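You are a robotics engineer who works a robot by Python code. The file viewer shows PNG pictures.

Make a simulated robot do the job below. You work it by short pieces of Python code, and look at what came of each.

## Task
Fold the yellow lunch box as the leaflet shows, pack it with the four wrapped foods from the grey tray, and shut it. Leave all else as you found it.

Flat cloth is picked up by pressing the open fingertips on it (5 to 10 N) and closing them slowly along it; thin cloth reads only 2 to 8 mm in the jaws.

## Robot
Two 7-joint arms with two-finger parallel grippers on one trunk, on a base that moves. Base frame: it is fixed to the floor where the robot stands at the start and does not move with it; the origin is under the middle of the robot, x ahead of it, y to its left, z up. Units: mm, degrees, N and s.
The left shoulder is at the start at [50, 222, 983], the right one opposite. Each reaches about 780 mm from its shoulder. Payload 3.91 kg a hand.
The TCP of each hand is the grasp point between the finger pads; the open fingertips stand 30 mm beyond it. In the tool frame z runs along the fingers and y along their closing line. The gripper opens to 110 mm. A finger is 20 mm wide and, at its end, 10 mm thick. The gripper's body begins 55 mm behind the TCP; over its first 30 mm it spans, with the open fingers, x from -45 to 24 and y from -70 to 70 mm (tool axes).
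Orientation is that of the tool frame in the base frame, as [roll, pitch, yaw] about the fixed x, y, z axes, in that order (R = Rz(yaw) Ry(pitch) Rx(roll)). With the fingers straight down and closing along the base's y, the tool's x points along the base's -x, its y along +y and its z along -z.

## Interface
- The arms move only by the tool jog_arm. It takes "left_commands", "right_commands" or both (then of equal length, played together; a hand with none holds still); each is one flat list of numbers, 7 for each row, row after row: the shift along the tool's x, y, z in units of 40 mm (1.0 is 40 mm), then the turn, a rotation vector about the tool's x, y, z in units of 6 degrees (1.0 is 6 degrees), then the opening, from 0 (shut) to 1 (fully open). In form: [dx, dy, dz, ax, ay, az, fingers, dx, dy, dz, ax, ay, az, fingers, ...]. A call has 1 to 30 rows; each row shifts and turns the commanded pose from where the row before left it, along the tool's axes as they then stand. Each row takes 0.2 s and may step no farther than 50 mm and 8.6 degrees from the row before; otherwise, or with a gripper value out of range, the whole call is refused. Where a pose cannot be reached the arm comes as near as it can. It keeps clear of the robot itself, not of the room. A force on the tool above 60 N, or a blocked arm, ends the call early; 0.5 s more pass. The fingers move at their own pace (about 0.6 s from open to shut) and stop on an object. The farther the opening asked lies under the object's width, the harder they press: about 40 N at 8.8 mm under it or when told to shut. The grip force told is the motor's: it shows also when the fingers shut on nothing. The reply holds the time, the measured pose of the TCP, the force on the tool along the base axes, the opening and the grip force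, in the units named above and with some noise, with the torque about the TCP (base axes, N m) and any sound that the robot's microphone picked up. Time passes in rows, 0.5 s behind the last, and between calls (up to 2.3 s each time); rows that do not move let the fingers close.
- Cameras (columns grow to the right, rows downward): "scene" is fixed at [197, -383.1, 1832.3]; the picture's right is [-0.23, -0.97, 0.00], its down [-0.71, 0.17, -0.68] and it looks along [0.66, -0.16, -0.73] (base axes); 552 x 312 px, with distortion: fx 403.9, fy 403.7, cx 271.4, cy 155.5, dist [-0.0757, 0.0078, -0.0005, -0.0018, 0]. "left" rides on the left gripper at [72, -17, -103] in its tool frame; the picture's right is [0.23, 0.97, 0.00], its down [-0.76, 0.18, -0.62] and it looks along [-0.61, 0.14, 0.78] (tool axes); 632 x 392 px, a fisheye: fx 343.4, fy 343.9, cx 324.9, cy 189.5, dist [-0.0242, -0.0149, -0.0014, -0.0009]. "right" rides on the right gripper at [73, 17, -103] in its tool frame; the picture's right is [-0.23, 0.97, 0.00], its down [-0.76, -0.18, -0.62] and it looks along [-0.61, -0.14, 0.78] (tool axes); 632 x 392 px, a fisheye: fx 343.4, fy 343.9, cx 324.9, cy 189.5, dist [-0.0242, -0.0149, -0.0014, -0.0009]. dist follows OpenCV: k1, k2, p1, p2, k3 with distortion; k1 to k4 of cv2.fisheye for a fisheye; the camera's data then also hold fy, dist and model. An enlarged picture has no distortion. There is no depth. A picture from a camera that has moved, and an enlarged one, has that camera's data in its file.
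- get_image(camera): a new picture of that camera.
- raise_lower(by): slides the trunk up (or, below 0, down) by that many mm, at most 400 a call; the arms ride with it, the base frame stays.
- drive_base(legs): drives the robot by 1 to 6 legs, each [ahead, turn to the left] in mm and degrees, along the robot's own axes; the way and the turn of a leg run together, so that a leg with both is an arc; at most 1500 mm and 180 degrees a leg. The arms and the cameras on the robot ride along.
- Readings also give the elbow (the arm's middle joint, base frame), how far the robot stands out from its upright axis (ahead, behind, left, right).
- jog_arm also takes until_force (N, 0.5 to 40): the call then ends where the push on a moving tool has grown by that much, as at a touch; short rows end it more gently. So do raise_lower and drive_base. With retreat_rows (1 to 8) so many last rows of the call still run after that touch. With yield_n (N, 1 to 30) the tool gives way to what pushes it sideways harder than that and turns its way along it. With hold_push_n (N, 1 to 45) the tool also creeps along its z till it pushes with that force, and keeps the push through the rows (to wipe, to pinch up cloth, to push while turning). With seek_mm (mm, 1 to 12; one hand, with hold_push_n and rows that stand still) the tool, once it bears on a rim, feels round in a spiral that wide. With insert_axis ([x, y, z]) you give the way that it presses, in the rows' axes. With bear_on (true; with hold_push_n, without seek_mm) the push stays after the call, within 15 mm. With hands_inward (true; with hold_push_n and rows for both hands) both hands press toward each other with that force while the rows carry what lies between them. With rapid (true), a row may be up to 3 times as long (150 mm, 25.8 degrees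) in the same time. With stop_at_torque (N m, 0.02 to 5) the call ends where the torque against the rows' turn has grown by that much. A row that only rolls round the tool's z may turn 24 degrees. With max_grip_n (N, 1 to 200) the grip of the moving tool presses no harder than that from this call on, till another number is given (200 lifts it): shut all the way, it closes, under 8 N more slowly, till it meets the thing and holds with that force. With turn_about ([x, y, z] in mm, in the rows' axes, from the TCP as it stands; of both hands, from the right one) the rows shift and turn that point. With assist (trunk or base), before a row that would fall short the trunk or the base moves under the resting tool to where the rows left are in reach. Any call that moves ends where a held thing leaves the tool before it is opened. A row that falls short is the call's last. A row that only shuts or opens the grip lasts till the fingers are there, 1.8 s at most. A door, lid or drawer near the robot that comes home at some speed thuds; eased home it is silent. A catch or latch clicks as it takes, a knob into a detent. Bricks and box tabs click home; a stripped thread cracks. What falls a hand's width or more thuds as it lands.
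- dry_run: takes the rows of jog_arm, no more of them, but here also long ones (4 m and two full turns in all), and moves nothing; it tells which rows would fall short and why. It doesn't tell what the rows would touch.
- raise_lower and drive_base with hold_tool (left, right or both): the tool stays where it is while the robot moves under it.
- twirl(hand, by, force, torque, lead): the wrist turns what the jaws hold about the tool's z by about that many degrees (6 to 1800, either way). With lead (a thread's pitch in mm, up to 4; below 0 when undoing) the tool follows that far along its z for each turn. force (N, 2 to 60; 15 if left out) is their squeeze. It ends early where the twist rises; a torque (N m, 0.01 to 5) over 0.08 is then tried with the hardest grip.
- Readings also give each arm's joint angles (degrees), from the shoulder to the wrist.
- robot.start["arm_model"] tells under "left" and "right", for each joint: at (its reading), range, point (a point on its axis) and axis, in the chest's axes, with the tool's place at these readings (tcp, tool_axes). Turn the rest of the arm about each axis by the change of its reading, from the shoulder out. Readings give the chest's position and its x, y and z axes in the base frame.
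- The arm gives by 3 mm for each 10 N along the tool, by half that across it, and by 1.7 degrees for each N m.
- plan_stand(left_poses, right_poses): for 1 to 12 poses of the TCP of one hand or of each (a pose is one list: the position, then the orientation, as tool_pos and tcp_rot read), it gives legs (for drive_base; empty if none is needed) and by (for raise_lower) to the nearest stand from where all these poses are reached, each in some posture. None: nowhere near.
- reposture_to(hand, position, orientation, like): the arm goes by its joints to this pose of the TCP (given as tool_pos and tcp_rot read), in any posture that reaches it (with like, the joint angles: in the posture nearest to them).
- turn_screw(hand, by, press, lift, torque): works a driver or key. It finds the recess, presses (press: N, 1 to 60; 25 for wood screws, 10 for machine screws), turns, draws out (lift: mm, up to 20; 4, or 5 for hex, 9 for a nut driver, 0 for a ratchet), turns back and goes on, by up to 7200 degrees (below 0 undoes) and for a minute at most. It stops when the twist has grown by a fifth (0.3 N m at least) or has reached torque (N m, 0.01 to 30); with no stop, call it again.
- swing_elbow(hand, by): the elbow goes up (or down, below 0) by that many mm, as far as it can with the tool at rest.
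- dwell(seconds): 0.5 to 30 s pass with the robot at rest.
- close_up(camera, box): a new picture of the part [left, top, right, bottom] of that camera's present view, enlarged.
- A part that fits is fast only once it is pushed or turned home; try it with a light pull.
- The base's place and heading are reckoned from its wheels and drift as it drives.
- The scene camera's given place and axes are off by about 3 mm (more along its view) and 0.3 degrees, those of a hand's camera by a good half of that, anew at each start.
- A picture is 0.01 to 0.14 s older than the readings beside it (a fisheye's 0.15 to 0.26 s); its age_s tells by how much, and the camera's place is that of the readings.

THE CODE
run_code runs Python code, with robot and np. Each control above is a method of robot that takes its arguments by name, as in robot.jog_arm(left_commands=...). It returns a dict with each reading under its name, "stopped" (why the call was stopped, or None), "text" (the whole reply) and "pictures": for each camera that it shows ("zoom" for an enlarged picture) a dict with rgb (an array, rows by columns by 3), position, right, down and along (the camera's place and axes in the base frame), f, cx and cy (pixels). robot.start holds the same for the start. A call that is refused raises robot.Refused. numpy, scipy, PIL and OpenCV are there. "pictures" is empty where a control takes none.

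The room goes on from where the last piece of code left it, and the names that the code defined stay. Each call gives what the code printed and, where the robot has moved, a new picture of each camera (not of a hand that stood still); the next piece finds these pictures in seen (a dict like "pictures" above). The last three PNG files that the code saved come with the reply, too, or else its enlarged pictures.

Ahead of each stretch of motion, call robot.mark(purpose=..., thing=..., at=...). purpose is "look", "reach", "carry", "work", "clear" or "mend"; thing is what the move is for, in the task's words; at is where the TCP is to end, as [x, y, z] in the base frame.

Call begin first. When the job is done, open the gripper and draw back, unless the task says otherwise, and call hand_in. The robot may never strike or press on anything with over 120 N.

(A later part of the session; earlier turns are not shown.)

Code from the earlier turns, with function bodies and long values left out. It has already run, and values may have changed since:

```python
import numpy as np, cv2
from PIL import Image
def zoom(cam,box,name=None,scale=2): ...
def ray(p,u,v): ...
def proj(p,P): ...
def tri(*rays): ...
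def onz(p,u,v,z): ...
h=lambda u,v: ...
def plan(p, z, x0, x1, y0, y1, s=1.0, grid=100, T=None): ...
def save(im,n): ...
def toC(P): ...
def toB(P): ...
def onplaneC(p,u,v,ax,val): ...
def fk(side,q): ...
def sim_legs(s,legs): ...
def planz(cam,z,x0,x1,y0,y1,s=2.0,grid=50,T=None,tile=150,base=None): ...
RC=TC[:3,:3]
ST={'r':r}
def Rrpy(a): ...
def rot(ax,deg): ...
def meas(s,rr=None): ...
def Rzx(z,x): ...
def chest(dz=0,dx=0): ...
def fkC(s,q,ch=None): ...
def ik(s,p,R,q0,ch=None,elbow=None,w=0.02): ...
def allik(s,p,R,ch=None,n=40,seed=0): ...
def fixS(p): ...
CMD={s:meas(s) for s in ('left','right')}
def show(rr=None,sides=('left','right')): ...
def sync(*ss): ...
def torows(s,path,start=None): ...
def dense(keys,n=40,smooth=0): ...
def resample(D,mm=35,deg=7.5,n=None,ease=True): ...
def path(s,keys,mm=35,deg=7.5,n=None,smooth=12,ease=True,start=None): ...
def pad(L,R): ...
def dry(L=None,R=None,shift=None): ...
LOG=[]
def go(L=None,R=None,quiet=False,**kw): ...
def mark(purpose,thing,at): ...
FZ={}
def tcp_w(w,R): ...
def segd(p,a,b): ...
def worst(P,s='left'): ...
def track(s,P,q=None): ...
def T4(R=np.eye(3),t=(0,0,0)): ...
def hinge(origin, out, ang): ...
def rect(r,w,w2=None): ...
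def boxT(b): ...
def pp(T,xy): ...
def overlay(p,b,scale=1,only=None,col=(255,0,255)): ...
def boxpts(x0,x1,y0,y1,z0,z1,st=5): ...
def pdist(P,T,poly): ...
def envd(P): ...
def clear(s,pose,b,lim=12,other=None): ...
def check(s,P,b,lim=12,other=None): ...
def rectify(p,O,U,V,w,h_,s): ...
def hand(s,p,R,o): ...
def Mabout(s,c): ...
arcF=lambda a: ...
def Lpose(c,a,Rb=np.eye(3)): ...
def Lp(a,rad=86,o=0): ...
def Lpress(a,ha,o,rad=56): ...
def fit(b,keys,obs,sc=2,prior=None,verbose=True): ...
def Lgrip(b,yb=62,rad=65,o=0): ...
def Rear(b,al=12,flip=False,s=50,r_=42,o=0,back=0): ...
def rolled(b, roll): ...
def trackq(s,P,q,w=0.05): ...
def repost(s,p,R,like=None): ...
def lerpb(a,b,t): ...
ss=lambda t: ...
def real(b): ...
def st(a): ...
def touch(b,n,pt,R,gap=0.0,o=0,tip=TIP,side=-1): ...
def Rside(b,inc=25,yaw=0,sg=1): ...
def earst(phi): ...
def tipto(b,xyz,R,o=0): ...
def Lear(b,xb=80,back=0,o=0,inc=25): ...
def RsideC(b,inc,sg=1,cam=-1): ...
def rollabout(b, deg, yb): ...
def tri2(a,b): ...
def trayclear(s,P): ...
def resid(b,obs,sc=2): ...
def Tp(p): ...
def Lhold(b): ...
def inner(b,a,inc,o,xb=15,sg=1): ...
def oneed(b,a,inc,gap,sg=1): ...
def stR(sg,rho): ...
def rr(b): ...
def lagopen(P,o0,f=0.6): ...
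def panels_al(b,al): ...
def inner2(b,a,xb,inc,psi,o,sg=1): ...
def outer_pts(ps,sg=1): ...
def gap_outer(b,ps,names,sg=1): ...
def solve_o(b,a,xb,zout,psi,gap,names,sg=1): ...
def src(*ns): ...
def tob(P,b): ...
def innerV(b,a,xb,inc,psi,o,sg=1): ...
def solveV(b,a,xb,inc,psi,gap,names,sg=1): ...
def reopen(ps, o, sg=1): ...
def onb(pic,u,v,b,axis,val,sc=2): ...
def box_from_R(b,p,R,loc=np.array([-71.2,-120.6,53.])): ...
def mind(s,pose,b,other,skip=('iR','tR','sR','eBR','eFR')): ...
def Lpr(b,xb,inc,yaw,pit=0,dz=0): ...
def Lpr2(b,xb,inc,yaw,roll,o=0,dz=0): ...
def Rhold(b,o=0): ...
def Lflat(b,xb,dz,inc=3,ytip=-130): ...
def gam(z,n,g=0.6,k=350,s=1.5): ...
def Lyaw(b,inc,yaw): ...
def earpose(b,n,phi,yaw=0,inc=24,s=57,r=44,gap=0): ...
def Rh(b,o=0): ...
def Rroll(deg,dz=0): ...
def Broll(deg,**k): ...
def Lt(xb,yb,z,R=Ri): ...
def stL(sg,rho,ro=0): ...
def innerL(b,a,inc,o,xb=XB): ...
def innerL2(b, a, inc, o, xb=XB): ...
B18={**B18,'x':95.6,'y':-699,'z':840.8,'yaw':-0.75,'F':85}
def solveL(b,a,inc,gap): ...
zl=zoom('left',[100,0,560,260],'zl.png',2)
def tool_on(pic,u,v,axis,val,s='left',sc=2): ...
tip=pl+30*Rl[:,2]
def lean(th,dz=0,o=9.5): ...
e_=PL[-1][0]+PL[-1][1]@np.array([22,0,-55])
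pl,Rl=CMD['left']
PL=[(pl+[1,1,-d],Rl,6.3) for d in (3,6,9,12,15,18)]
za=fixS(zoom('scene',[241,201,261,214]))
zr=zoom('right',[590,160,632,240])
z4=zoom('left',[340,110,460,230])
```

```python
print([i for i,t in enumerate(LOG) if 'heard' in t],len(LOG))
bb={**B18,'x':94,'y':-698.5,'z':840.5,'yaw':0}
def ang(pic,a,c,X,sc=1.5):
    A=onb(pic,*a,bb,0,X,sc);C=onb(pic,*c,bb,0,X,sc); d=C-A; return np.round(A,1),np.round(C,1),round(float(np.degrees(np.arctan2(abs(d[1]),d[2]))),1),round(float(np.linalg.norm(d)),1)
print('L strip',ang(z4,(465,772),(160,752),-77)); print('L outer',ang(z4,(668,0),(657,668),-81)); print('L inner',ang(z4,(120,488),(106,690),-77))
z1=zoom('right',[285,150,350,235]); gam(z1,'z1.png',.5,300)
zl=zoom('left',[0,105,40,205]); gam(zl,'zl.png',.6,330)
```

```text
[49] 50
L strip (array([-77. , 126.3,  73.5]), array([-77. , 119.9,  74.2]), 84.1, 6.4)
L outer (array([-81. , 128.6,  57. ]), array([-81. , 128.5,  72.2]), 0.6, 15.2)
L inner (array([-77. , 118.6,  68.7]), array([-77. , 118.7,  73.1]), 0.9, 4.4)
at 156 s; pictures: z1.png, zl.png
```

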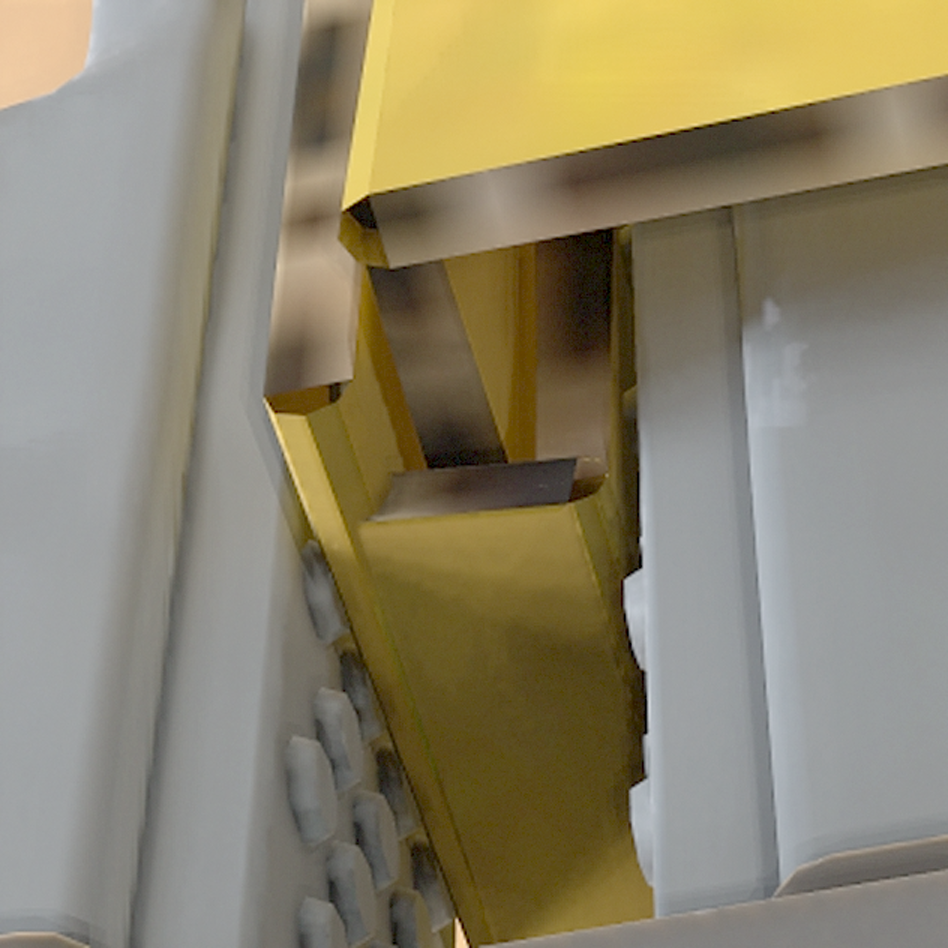

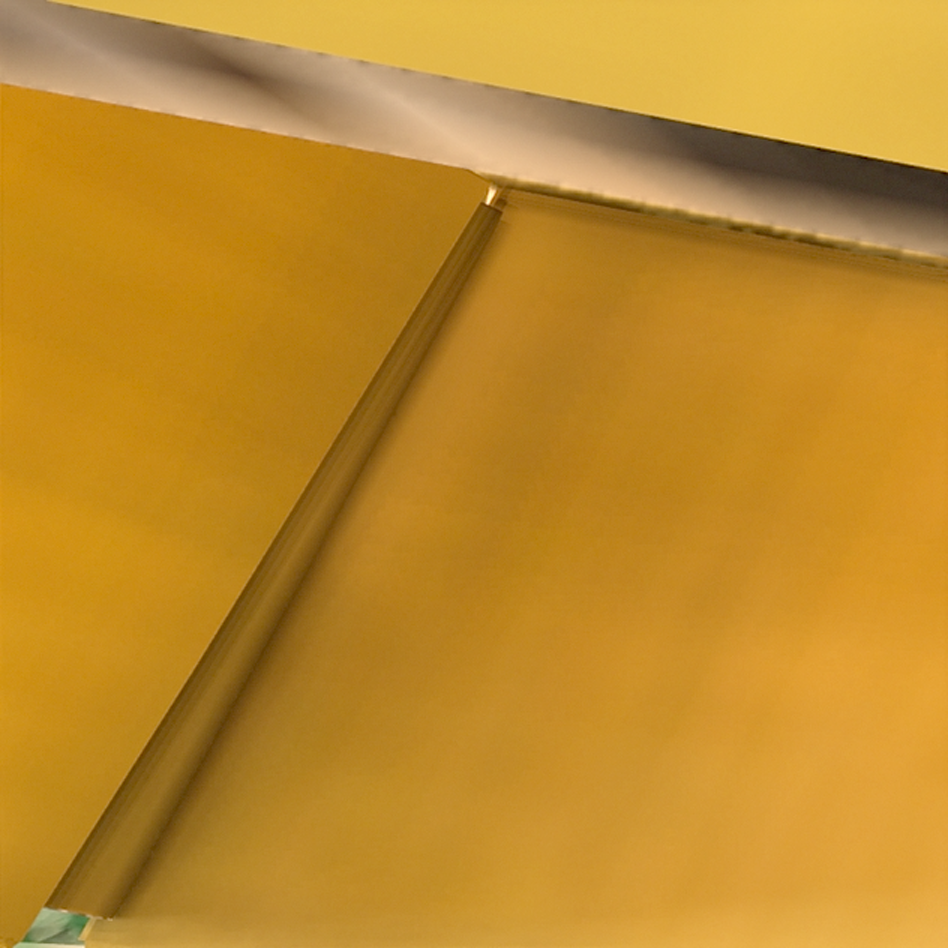

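```python
print('R strip',ang(z1,(368,521),(570,502),-77)); print('R outer',ang(z1,(295,0),(264,398),-81)); print('R inner',ang(z1,(613,230),(606,470),-77))
print('F corner R',onb(z1,365,232,bb,2,73.3,1.5),'outer corner',onb(z1,305,392,bb,2,73.5,1.5))
print('F corner L',onb(z4,565,525,bb,2,73.3,1.5),'outer corner',onb(z4,590,657,bb,2,73.5,1.5))
r=robot.get_image(camera='left'); Image.fromarray(r['pictures']['left']['rgb']).resize((1264,784)).save('l.png')
zl=zoom('left',[0,60,90,200]); gam(zl,'zl.png',.7,300)
```

```text
R strip (array([ -77. , -118.4,   72.9]), array([ -77. , -112.3,   73.7]), 82.3, 6.1)
R outer (array([ -81. , -121. ,   48.9]), array([ -81. , -120.4,   71.5]), 1.4, 22.5)
R inner (array([ -77. , -111. ,   60.3]), array([ -77. , -111.3,   72.5]), 1.4, 12.2)
F corner R [ -87.1 -115.7   73.3] outer corner [ -82.4 -118.7   73.5]
F corner L [-88.9 122.9  73.3] outer corner [-84.2 125.6  73.5]
at 156 s; pictures: l.png, zl.png
```

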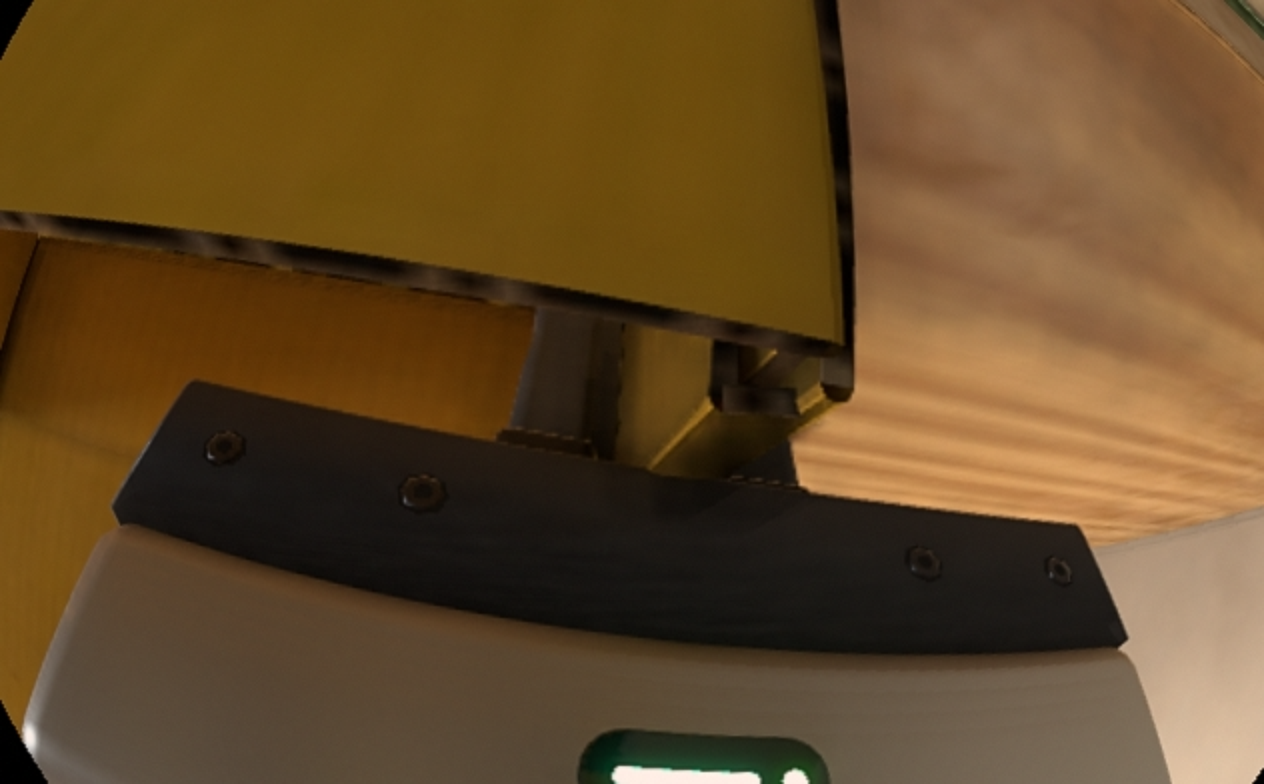

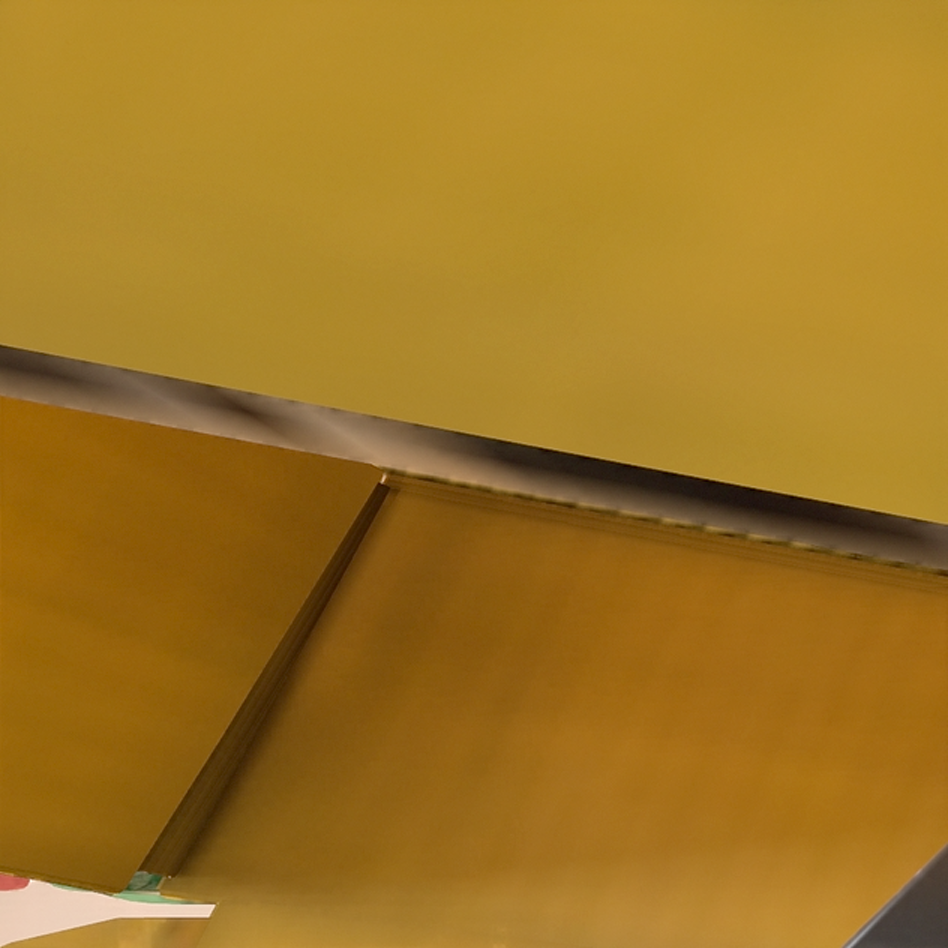

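```python
pl,Rl=CMD['left']; pr,Rr=CMD['right']
BR={**B18,'x':92.6,'y':-693.7,'z':838.7,'yaw':-0.2,'sL':90,'rL':180,'alL':84,'eFL':90,'eBL':90}
Rv=boxT(BR)[:3,:3]@RsideC(BR,90); off=np.array([2,-1.5,0])
def leanR(th,xb,z,o): R=rot('y',-th)@Rv; return (tipto(BR,(xb,-120.8,z),R)[0]+off,R,o)
pm=meas('right')[0]
PR=[(pr+[-1.5,0.7,0.3],Rr,22),leanR(1,-58,22,22),leanR(8,-38,22,22),leanR(16,-16,22,22),leanR(24,0,21,20),leanR(31,5,19.5,14),leanR(32,5,18.5,6.3),leanR(32,5,18,6.3)]
PL=[(pl+[0.3,-0.5,d],Rl,6.3) for d in (5,10,10.5,10.5,10.5,10.5,10.5,10.5)]
check('right',[(p[0]-off,p[1],p[2]) for p in PR[1:6]],BR,5,other=(pl,Rl,9)); t=dry(L=PL,R=PR)
if 'every row' in t:
    mark('work','lunch box right side wall',PR[-1][0]); go(L=PL,R=PR)
    z1=zoom('right',[170,100,290,220]); gam(z1,'z1.png',.6,320)
    z4=zoom('left',[340,90,460,210]); gam(z4,'z4.png',.6,320)
```

```text
4 [  82. -815.  884.] f+/tR:4 f+/iR:4 f-/sR:4 f-/tR:4
dry: every row is in reach
t 157.9 stopped None
L p [  89.4 -575.5  880.6] err [1.1 0.4 2.5] [ 0.4  0.6 -0. ] F [2.2 1.8 9. ] T [0.0, 0.46, 0.0] open 9.4 12.3 
   q [110, 19, -117, 109, 68, -65, 96] elbow [ -65. -320. 1155.]
R p [  82.5 -815.8  886.2] err [-0.8  0.2  4.1] [-0.2 -0.2 -0.5] F [ 3.8 -5.2  8.3] T [-0.16, 0.52, 0.07] open 9.4 24.8 
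   q [88, 56, -92, 124, -124, 78, -105] elbow [ -138. -1078.  1064.]
  > left joints allow a turn about the tool's z of: [280.0, -150.0]
  > right joints allow a turn about the tool's z of: [320.0, -70.0]
  > stops so far: 1, the hardest at 67 N
at 158 s; pictures: scene, right, z1.png, z4.png
```

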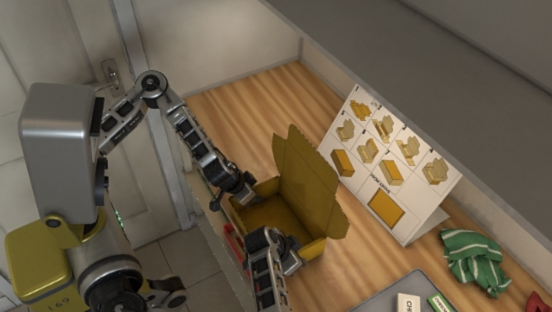

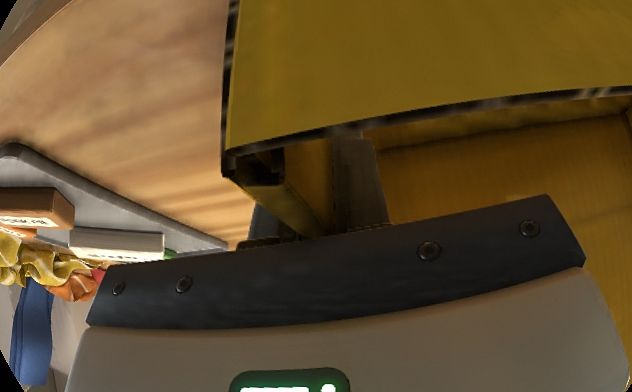

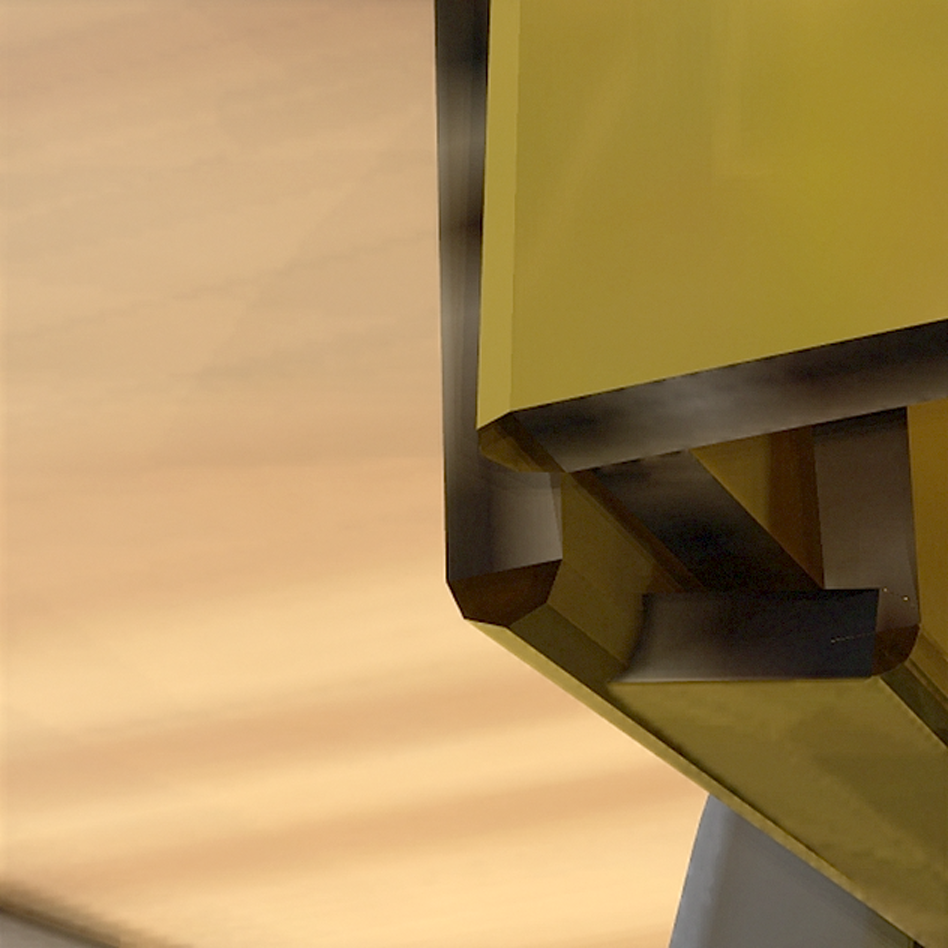

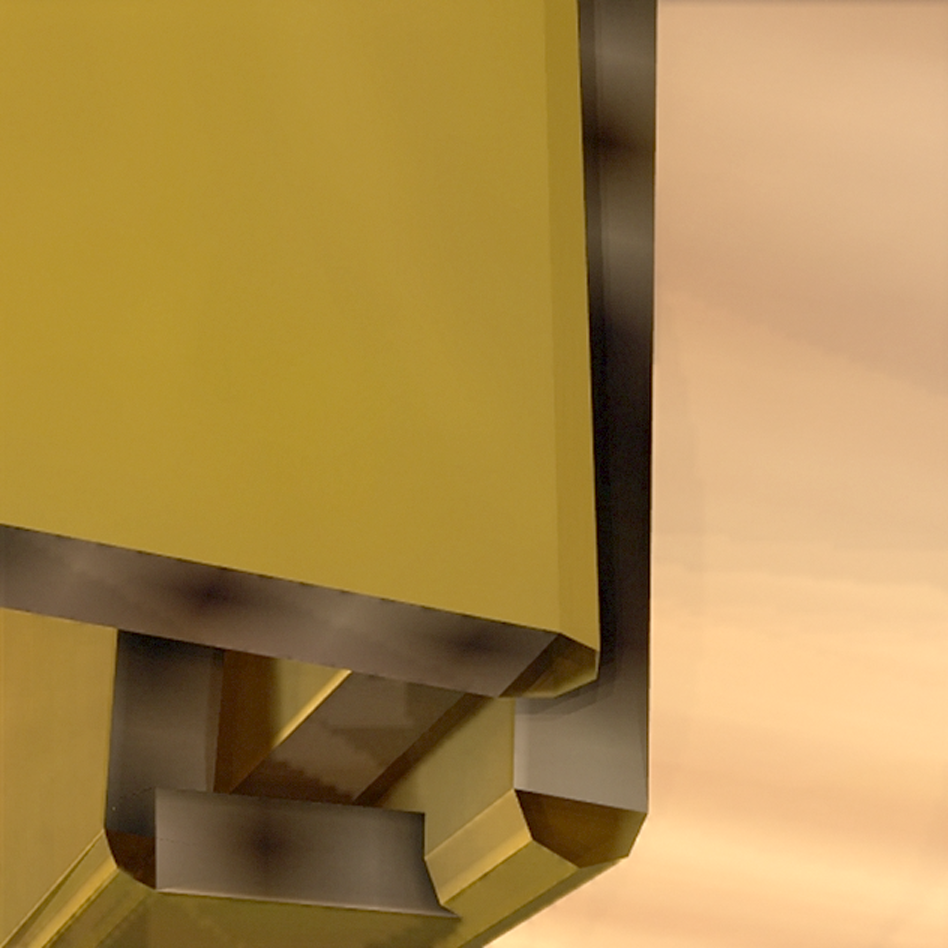

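```python
print('R strip',ang(z1,(612,683),(872,677),-77)[2],'outer',ang(z1,(433,0),(447,580),-81)[2],'| L strip',ang(z4,(455,917),(158,888),-77)[2],'outer',ang(z4,(657,0),(648,810),-81)[2])
pr,Rr=CMD['right']
PR=[(pr+[0,0,-d],Rr,o) for d,o in ((1,11.5),(5,11.5),(9,11.5),(13,7.8),(16,7.8),(19,7.8),(22,7.8))]
go(R=PR)
z1=zoom('right',[170,120,290,240]); gam(z1,'z1.png',.6,320)
```

```text
R strip 80.2 outer 0.5 | L strip 86.0 outer 0.5
t 160.1 stopped None
L p [  85.4 -575.6  881.4] err [-2.9  0.2  3.3] [0.3 0.6 0.2] F [3.6 1.2 7.2] T [-0.04, 0.57, 0.09] open 9.4 12.5 
   q [109, 19, -117, 109, 68, -65, 96] elbow [ -65. -320. 1155.]
R p [  81.4 -814.5  879.3] err [-1.8  1.5 19.2] [-0.2  0.7 -0.5] F [-0.9 -8.1 38.4] T [-0.1, 1.54, 0.06] open 9.8 6.2 
   q [87, 55, -92, 123, -124, 77, -106] elbow [ -136. -1073.  1060.]
  > right joints allow a turn about the tool's z of: [320.0, -90.0]
  > stops so far: 1, the hardest at 67 N
at 160 s; pictures: scene, right, z1.png
```

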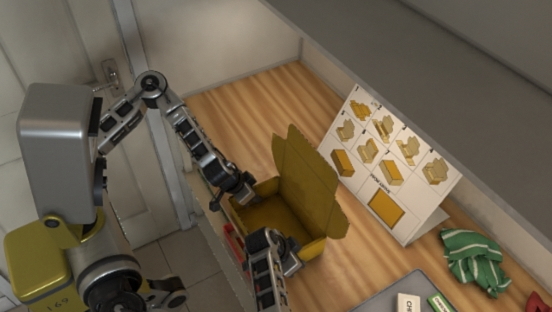

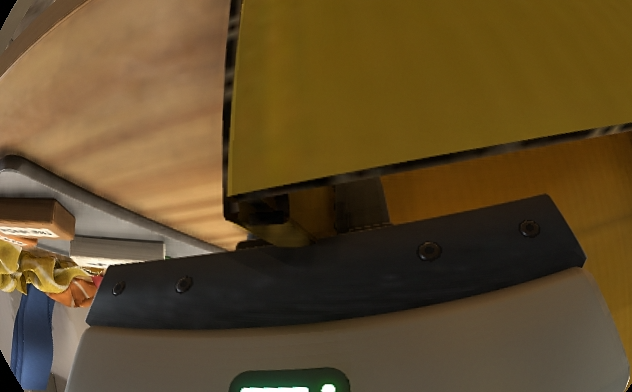

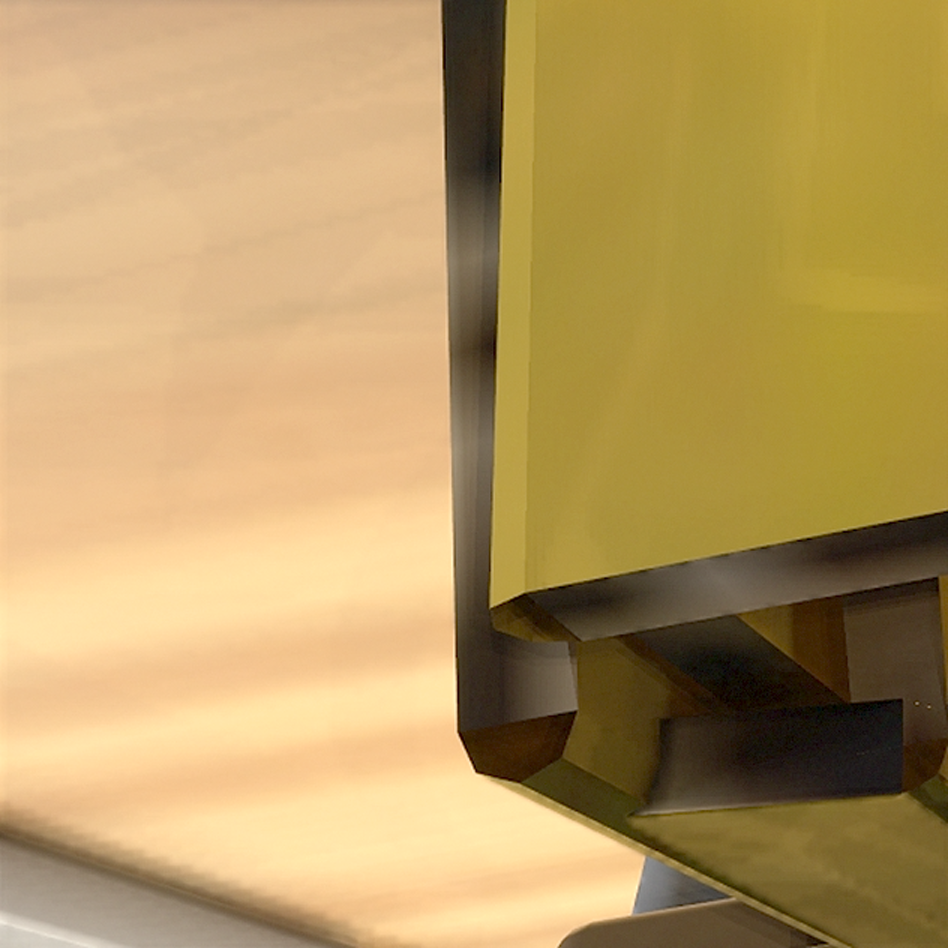

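```python
print('R strip',ang(z1,(635,815),(903,793),-77),'outer',ang(z1,(441,0),(458,730),-81)[2])
zs=fixS(zoom('scene',[215,115,355,275],'zs.png',2))
zl=zoom('left',[0,95,60,205]); gam(zl,'zl.png',.7,300)
zr=zoom('right',[560,100,632,200]); gam(zr,'zr.png',.7,300)
```

```text
R strip (array([ -77., -120.,   74.]), array([ -77. , -113.5,   74.6]), 84.9, 6.5) outer 1.0
at 160 s; pictures: zs.png, zl.png, zr.png
```

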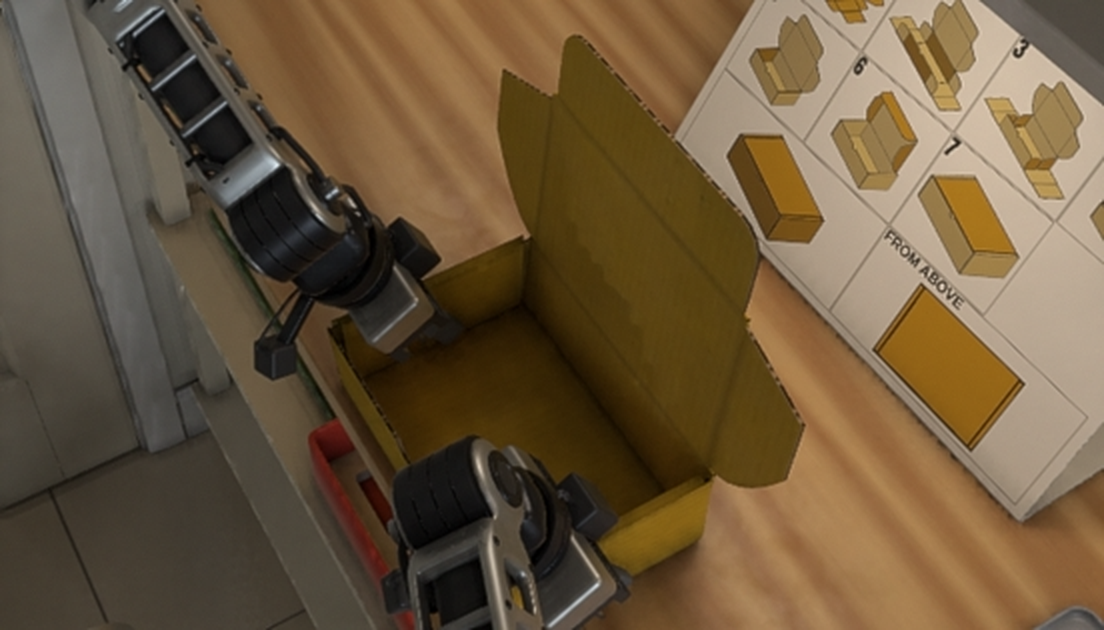

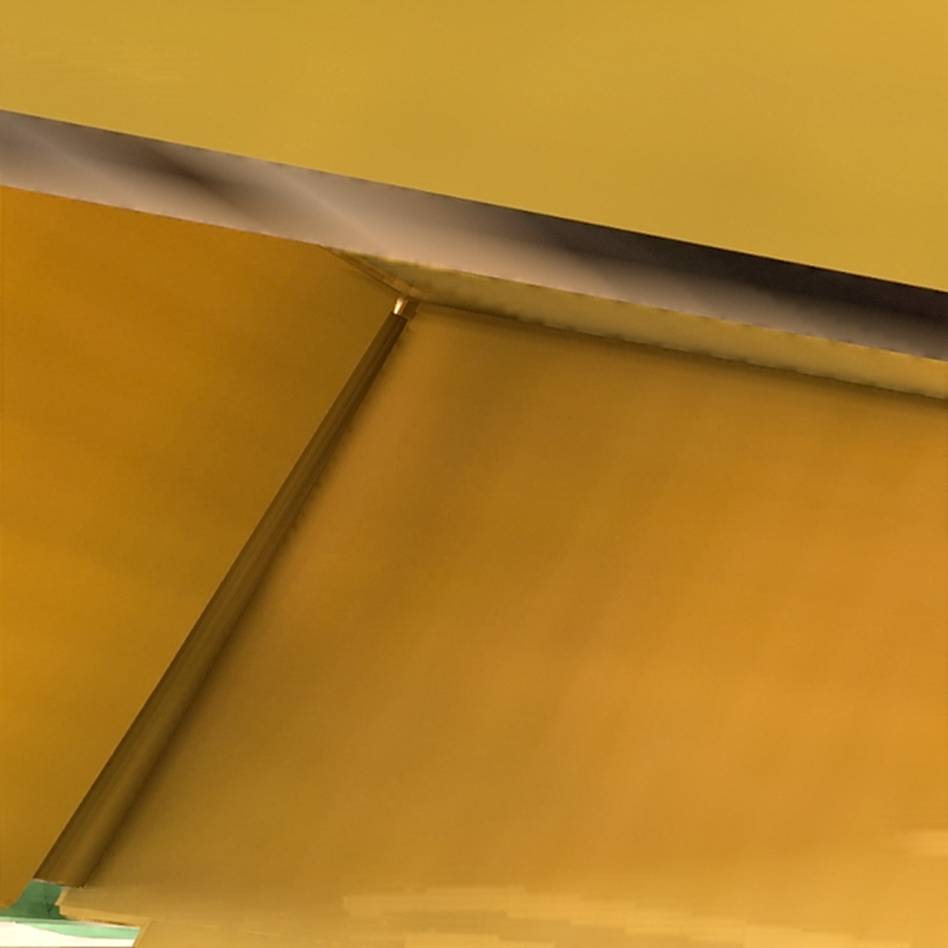

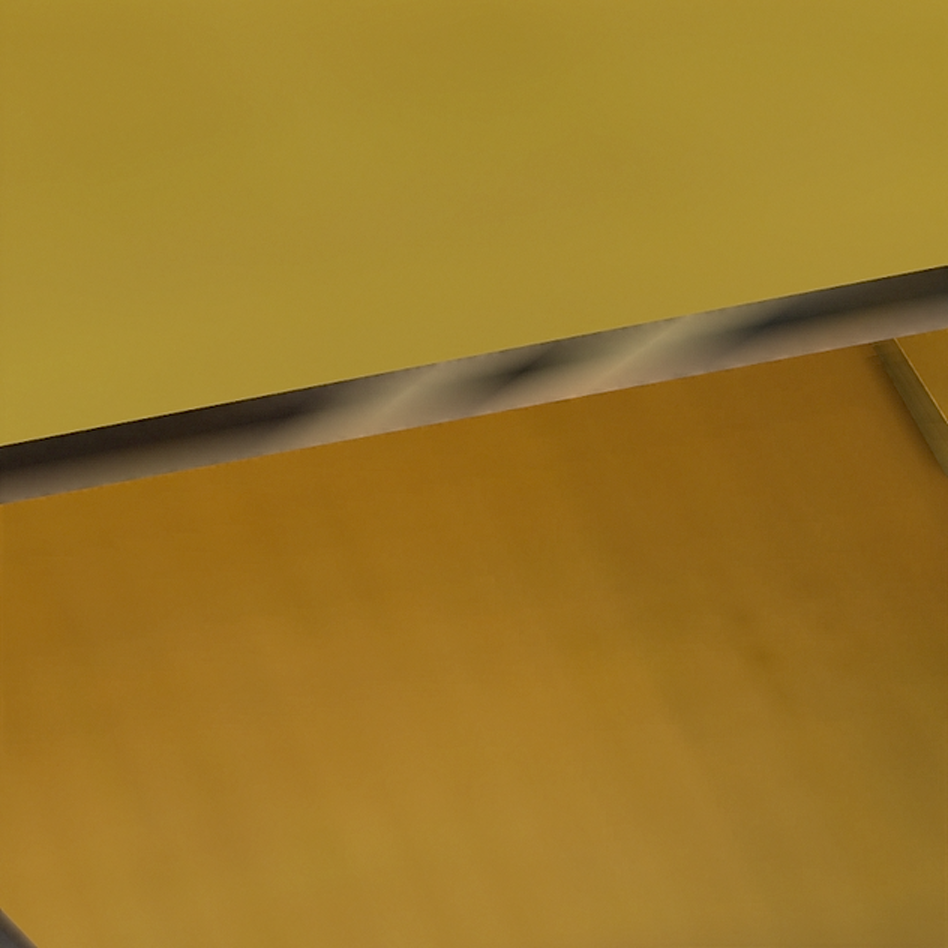

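```python
pr,Rr=CMD['right']
go(R=[(pr+[0,0.5,-1],Rr,3),(pr+[0,1,-2],Rr,3),(pr+[0,1.5,-3],Rr,3)])
z1=zoom('right',[170,120,290,240]); gam(z1,'z1.png',.6,320)
print(ST['r']['text'].split('chest axes')[1])
```

```text
t 161.1 stopped None
L p [  85.  -575.5  881.4] err [-3.2  0.3  3.3] [0.5 0.5 0.3] F [3.6 1.1 7.1] T [-0.03, 0.53, 0.16] open 9.4 12.3 
   q [109, 19, -117, 109, 68, -65, 96] elbow [ -65. -320. 1155.]
R p [  81.4 -814.4  879.2] err [-1.9  0.1 22.1] [-0.2  1.1 -0.4] F [ -3.8 -12.6  43.2] T [-0.11, 1.69, 0.18] open 9.1 26.2 
   q [87, 55, -92, 123, -124, 77, -106] elbow [ -132. -1074.  1058.]
  > right joints allow a turn about the tool's z of: [320.0, -90.0]
  > stops so far: 1, the hardest at 67 N
: [[0.2959, -0.9552, 0.0034], [0.9552, 0.2959, -0.0002], [-0.0008, 0.0034, 1.0]]
stops so far: 1, the hardest at 67 N
at 161 s; pictures: scene, z1.png
```

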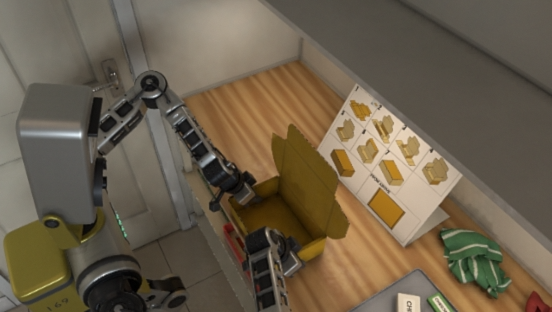

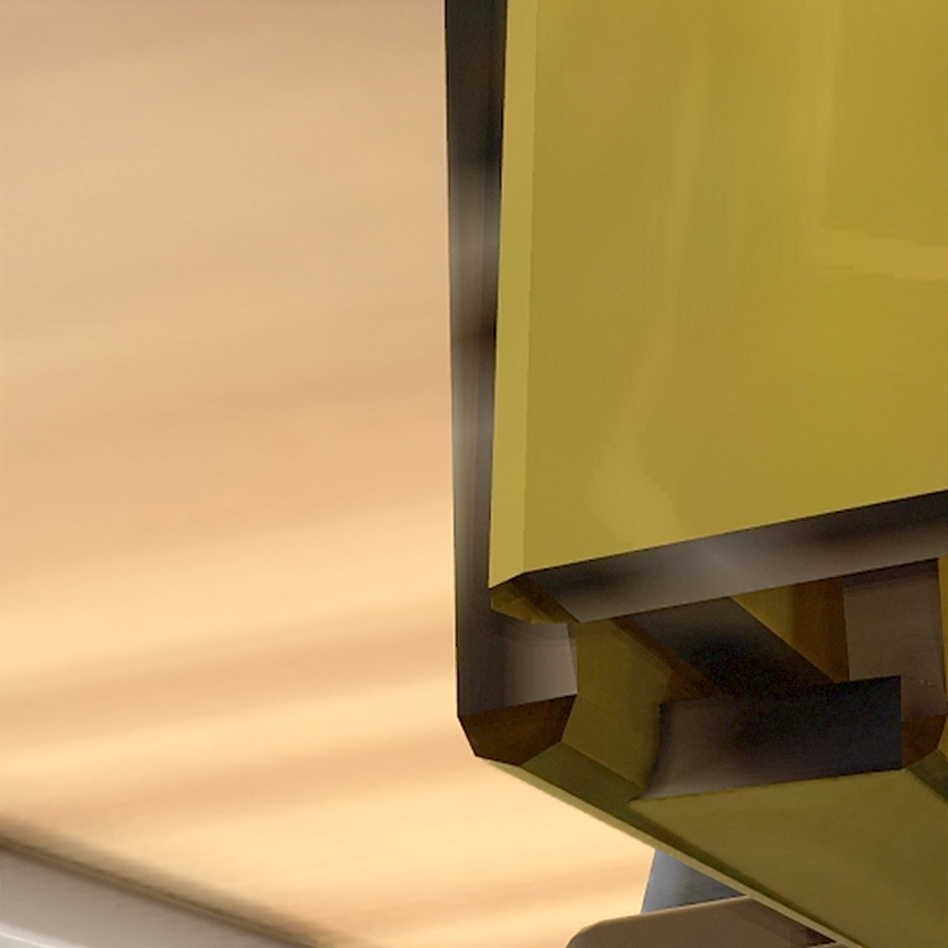

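```python
sp=robot.get_image(camera='scene')['pictures']['scene']
zf=fixS(zoom('scene',[345,262,465,312],'zf.png',2))
print(FZ.keys()); 
for k in FZ:
    im=Image.fromarray(FZ[k]['rgb']); im.resize((im.width*2,im.height*2),Image.LANCZOS).save('F'+k+'.png'); print(toC(FZ[k]['position']))
```

```text
dict_keys(['r', 'l'])
[-141.5 -865.6 1413.9]
[ -55.6 -583.  1389.8]
at 161 s; pictures: zf.png, Fr.png, Fl.png
```

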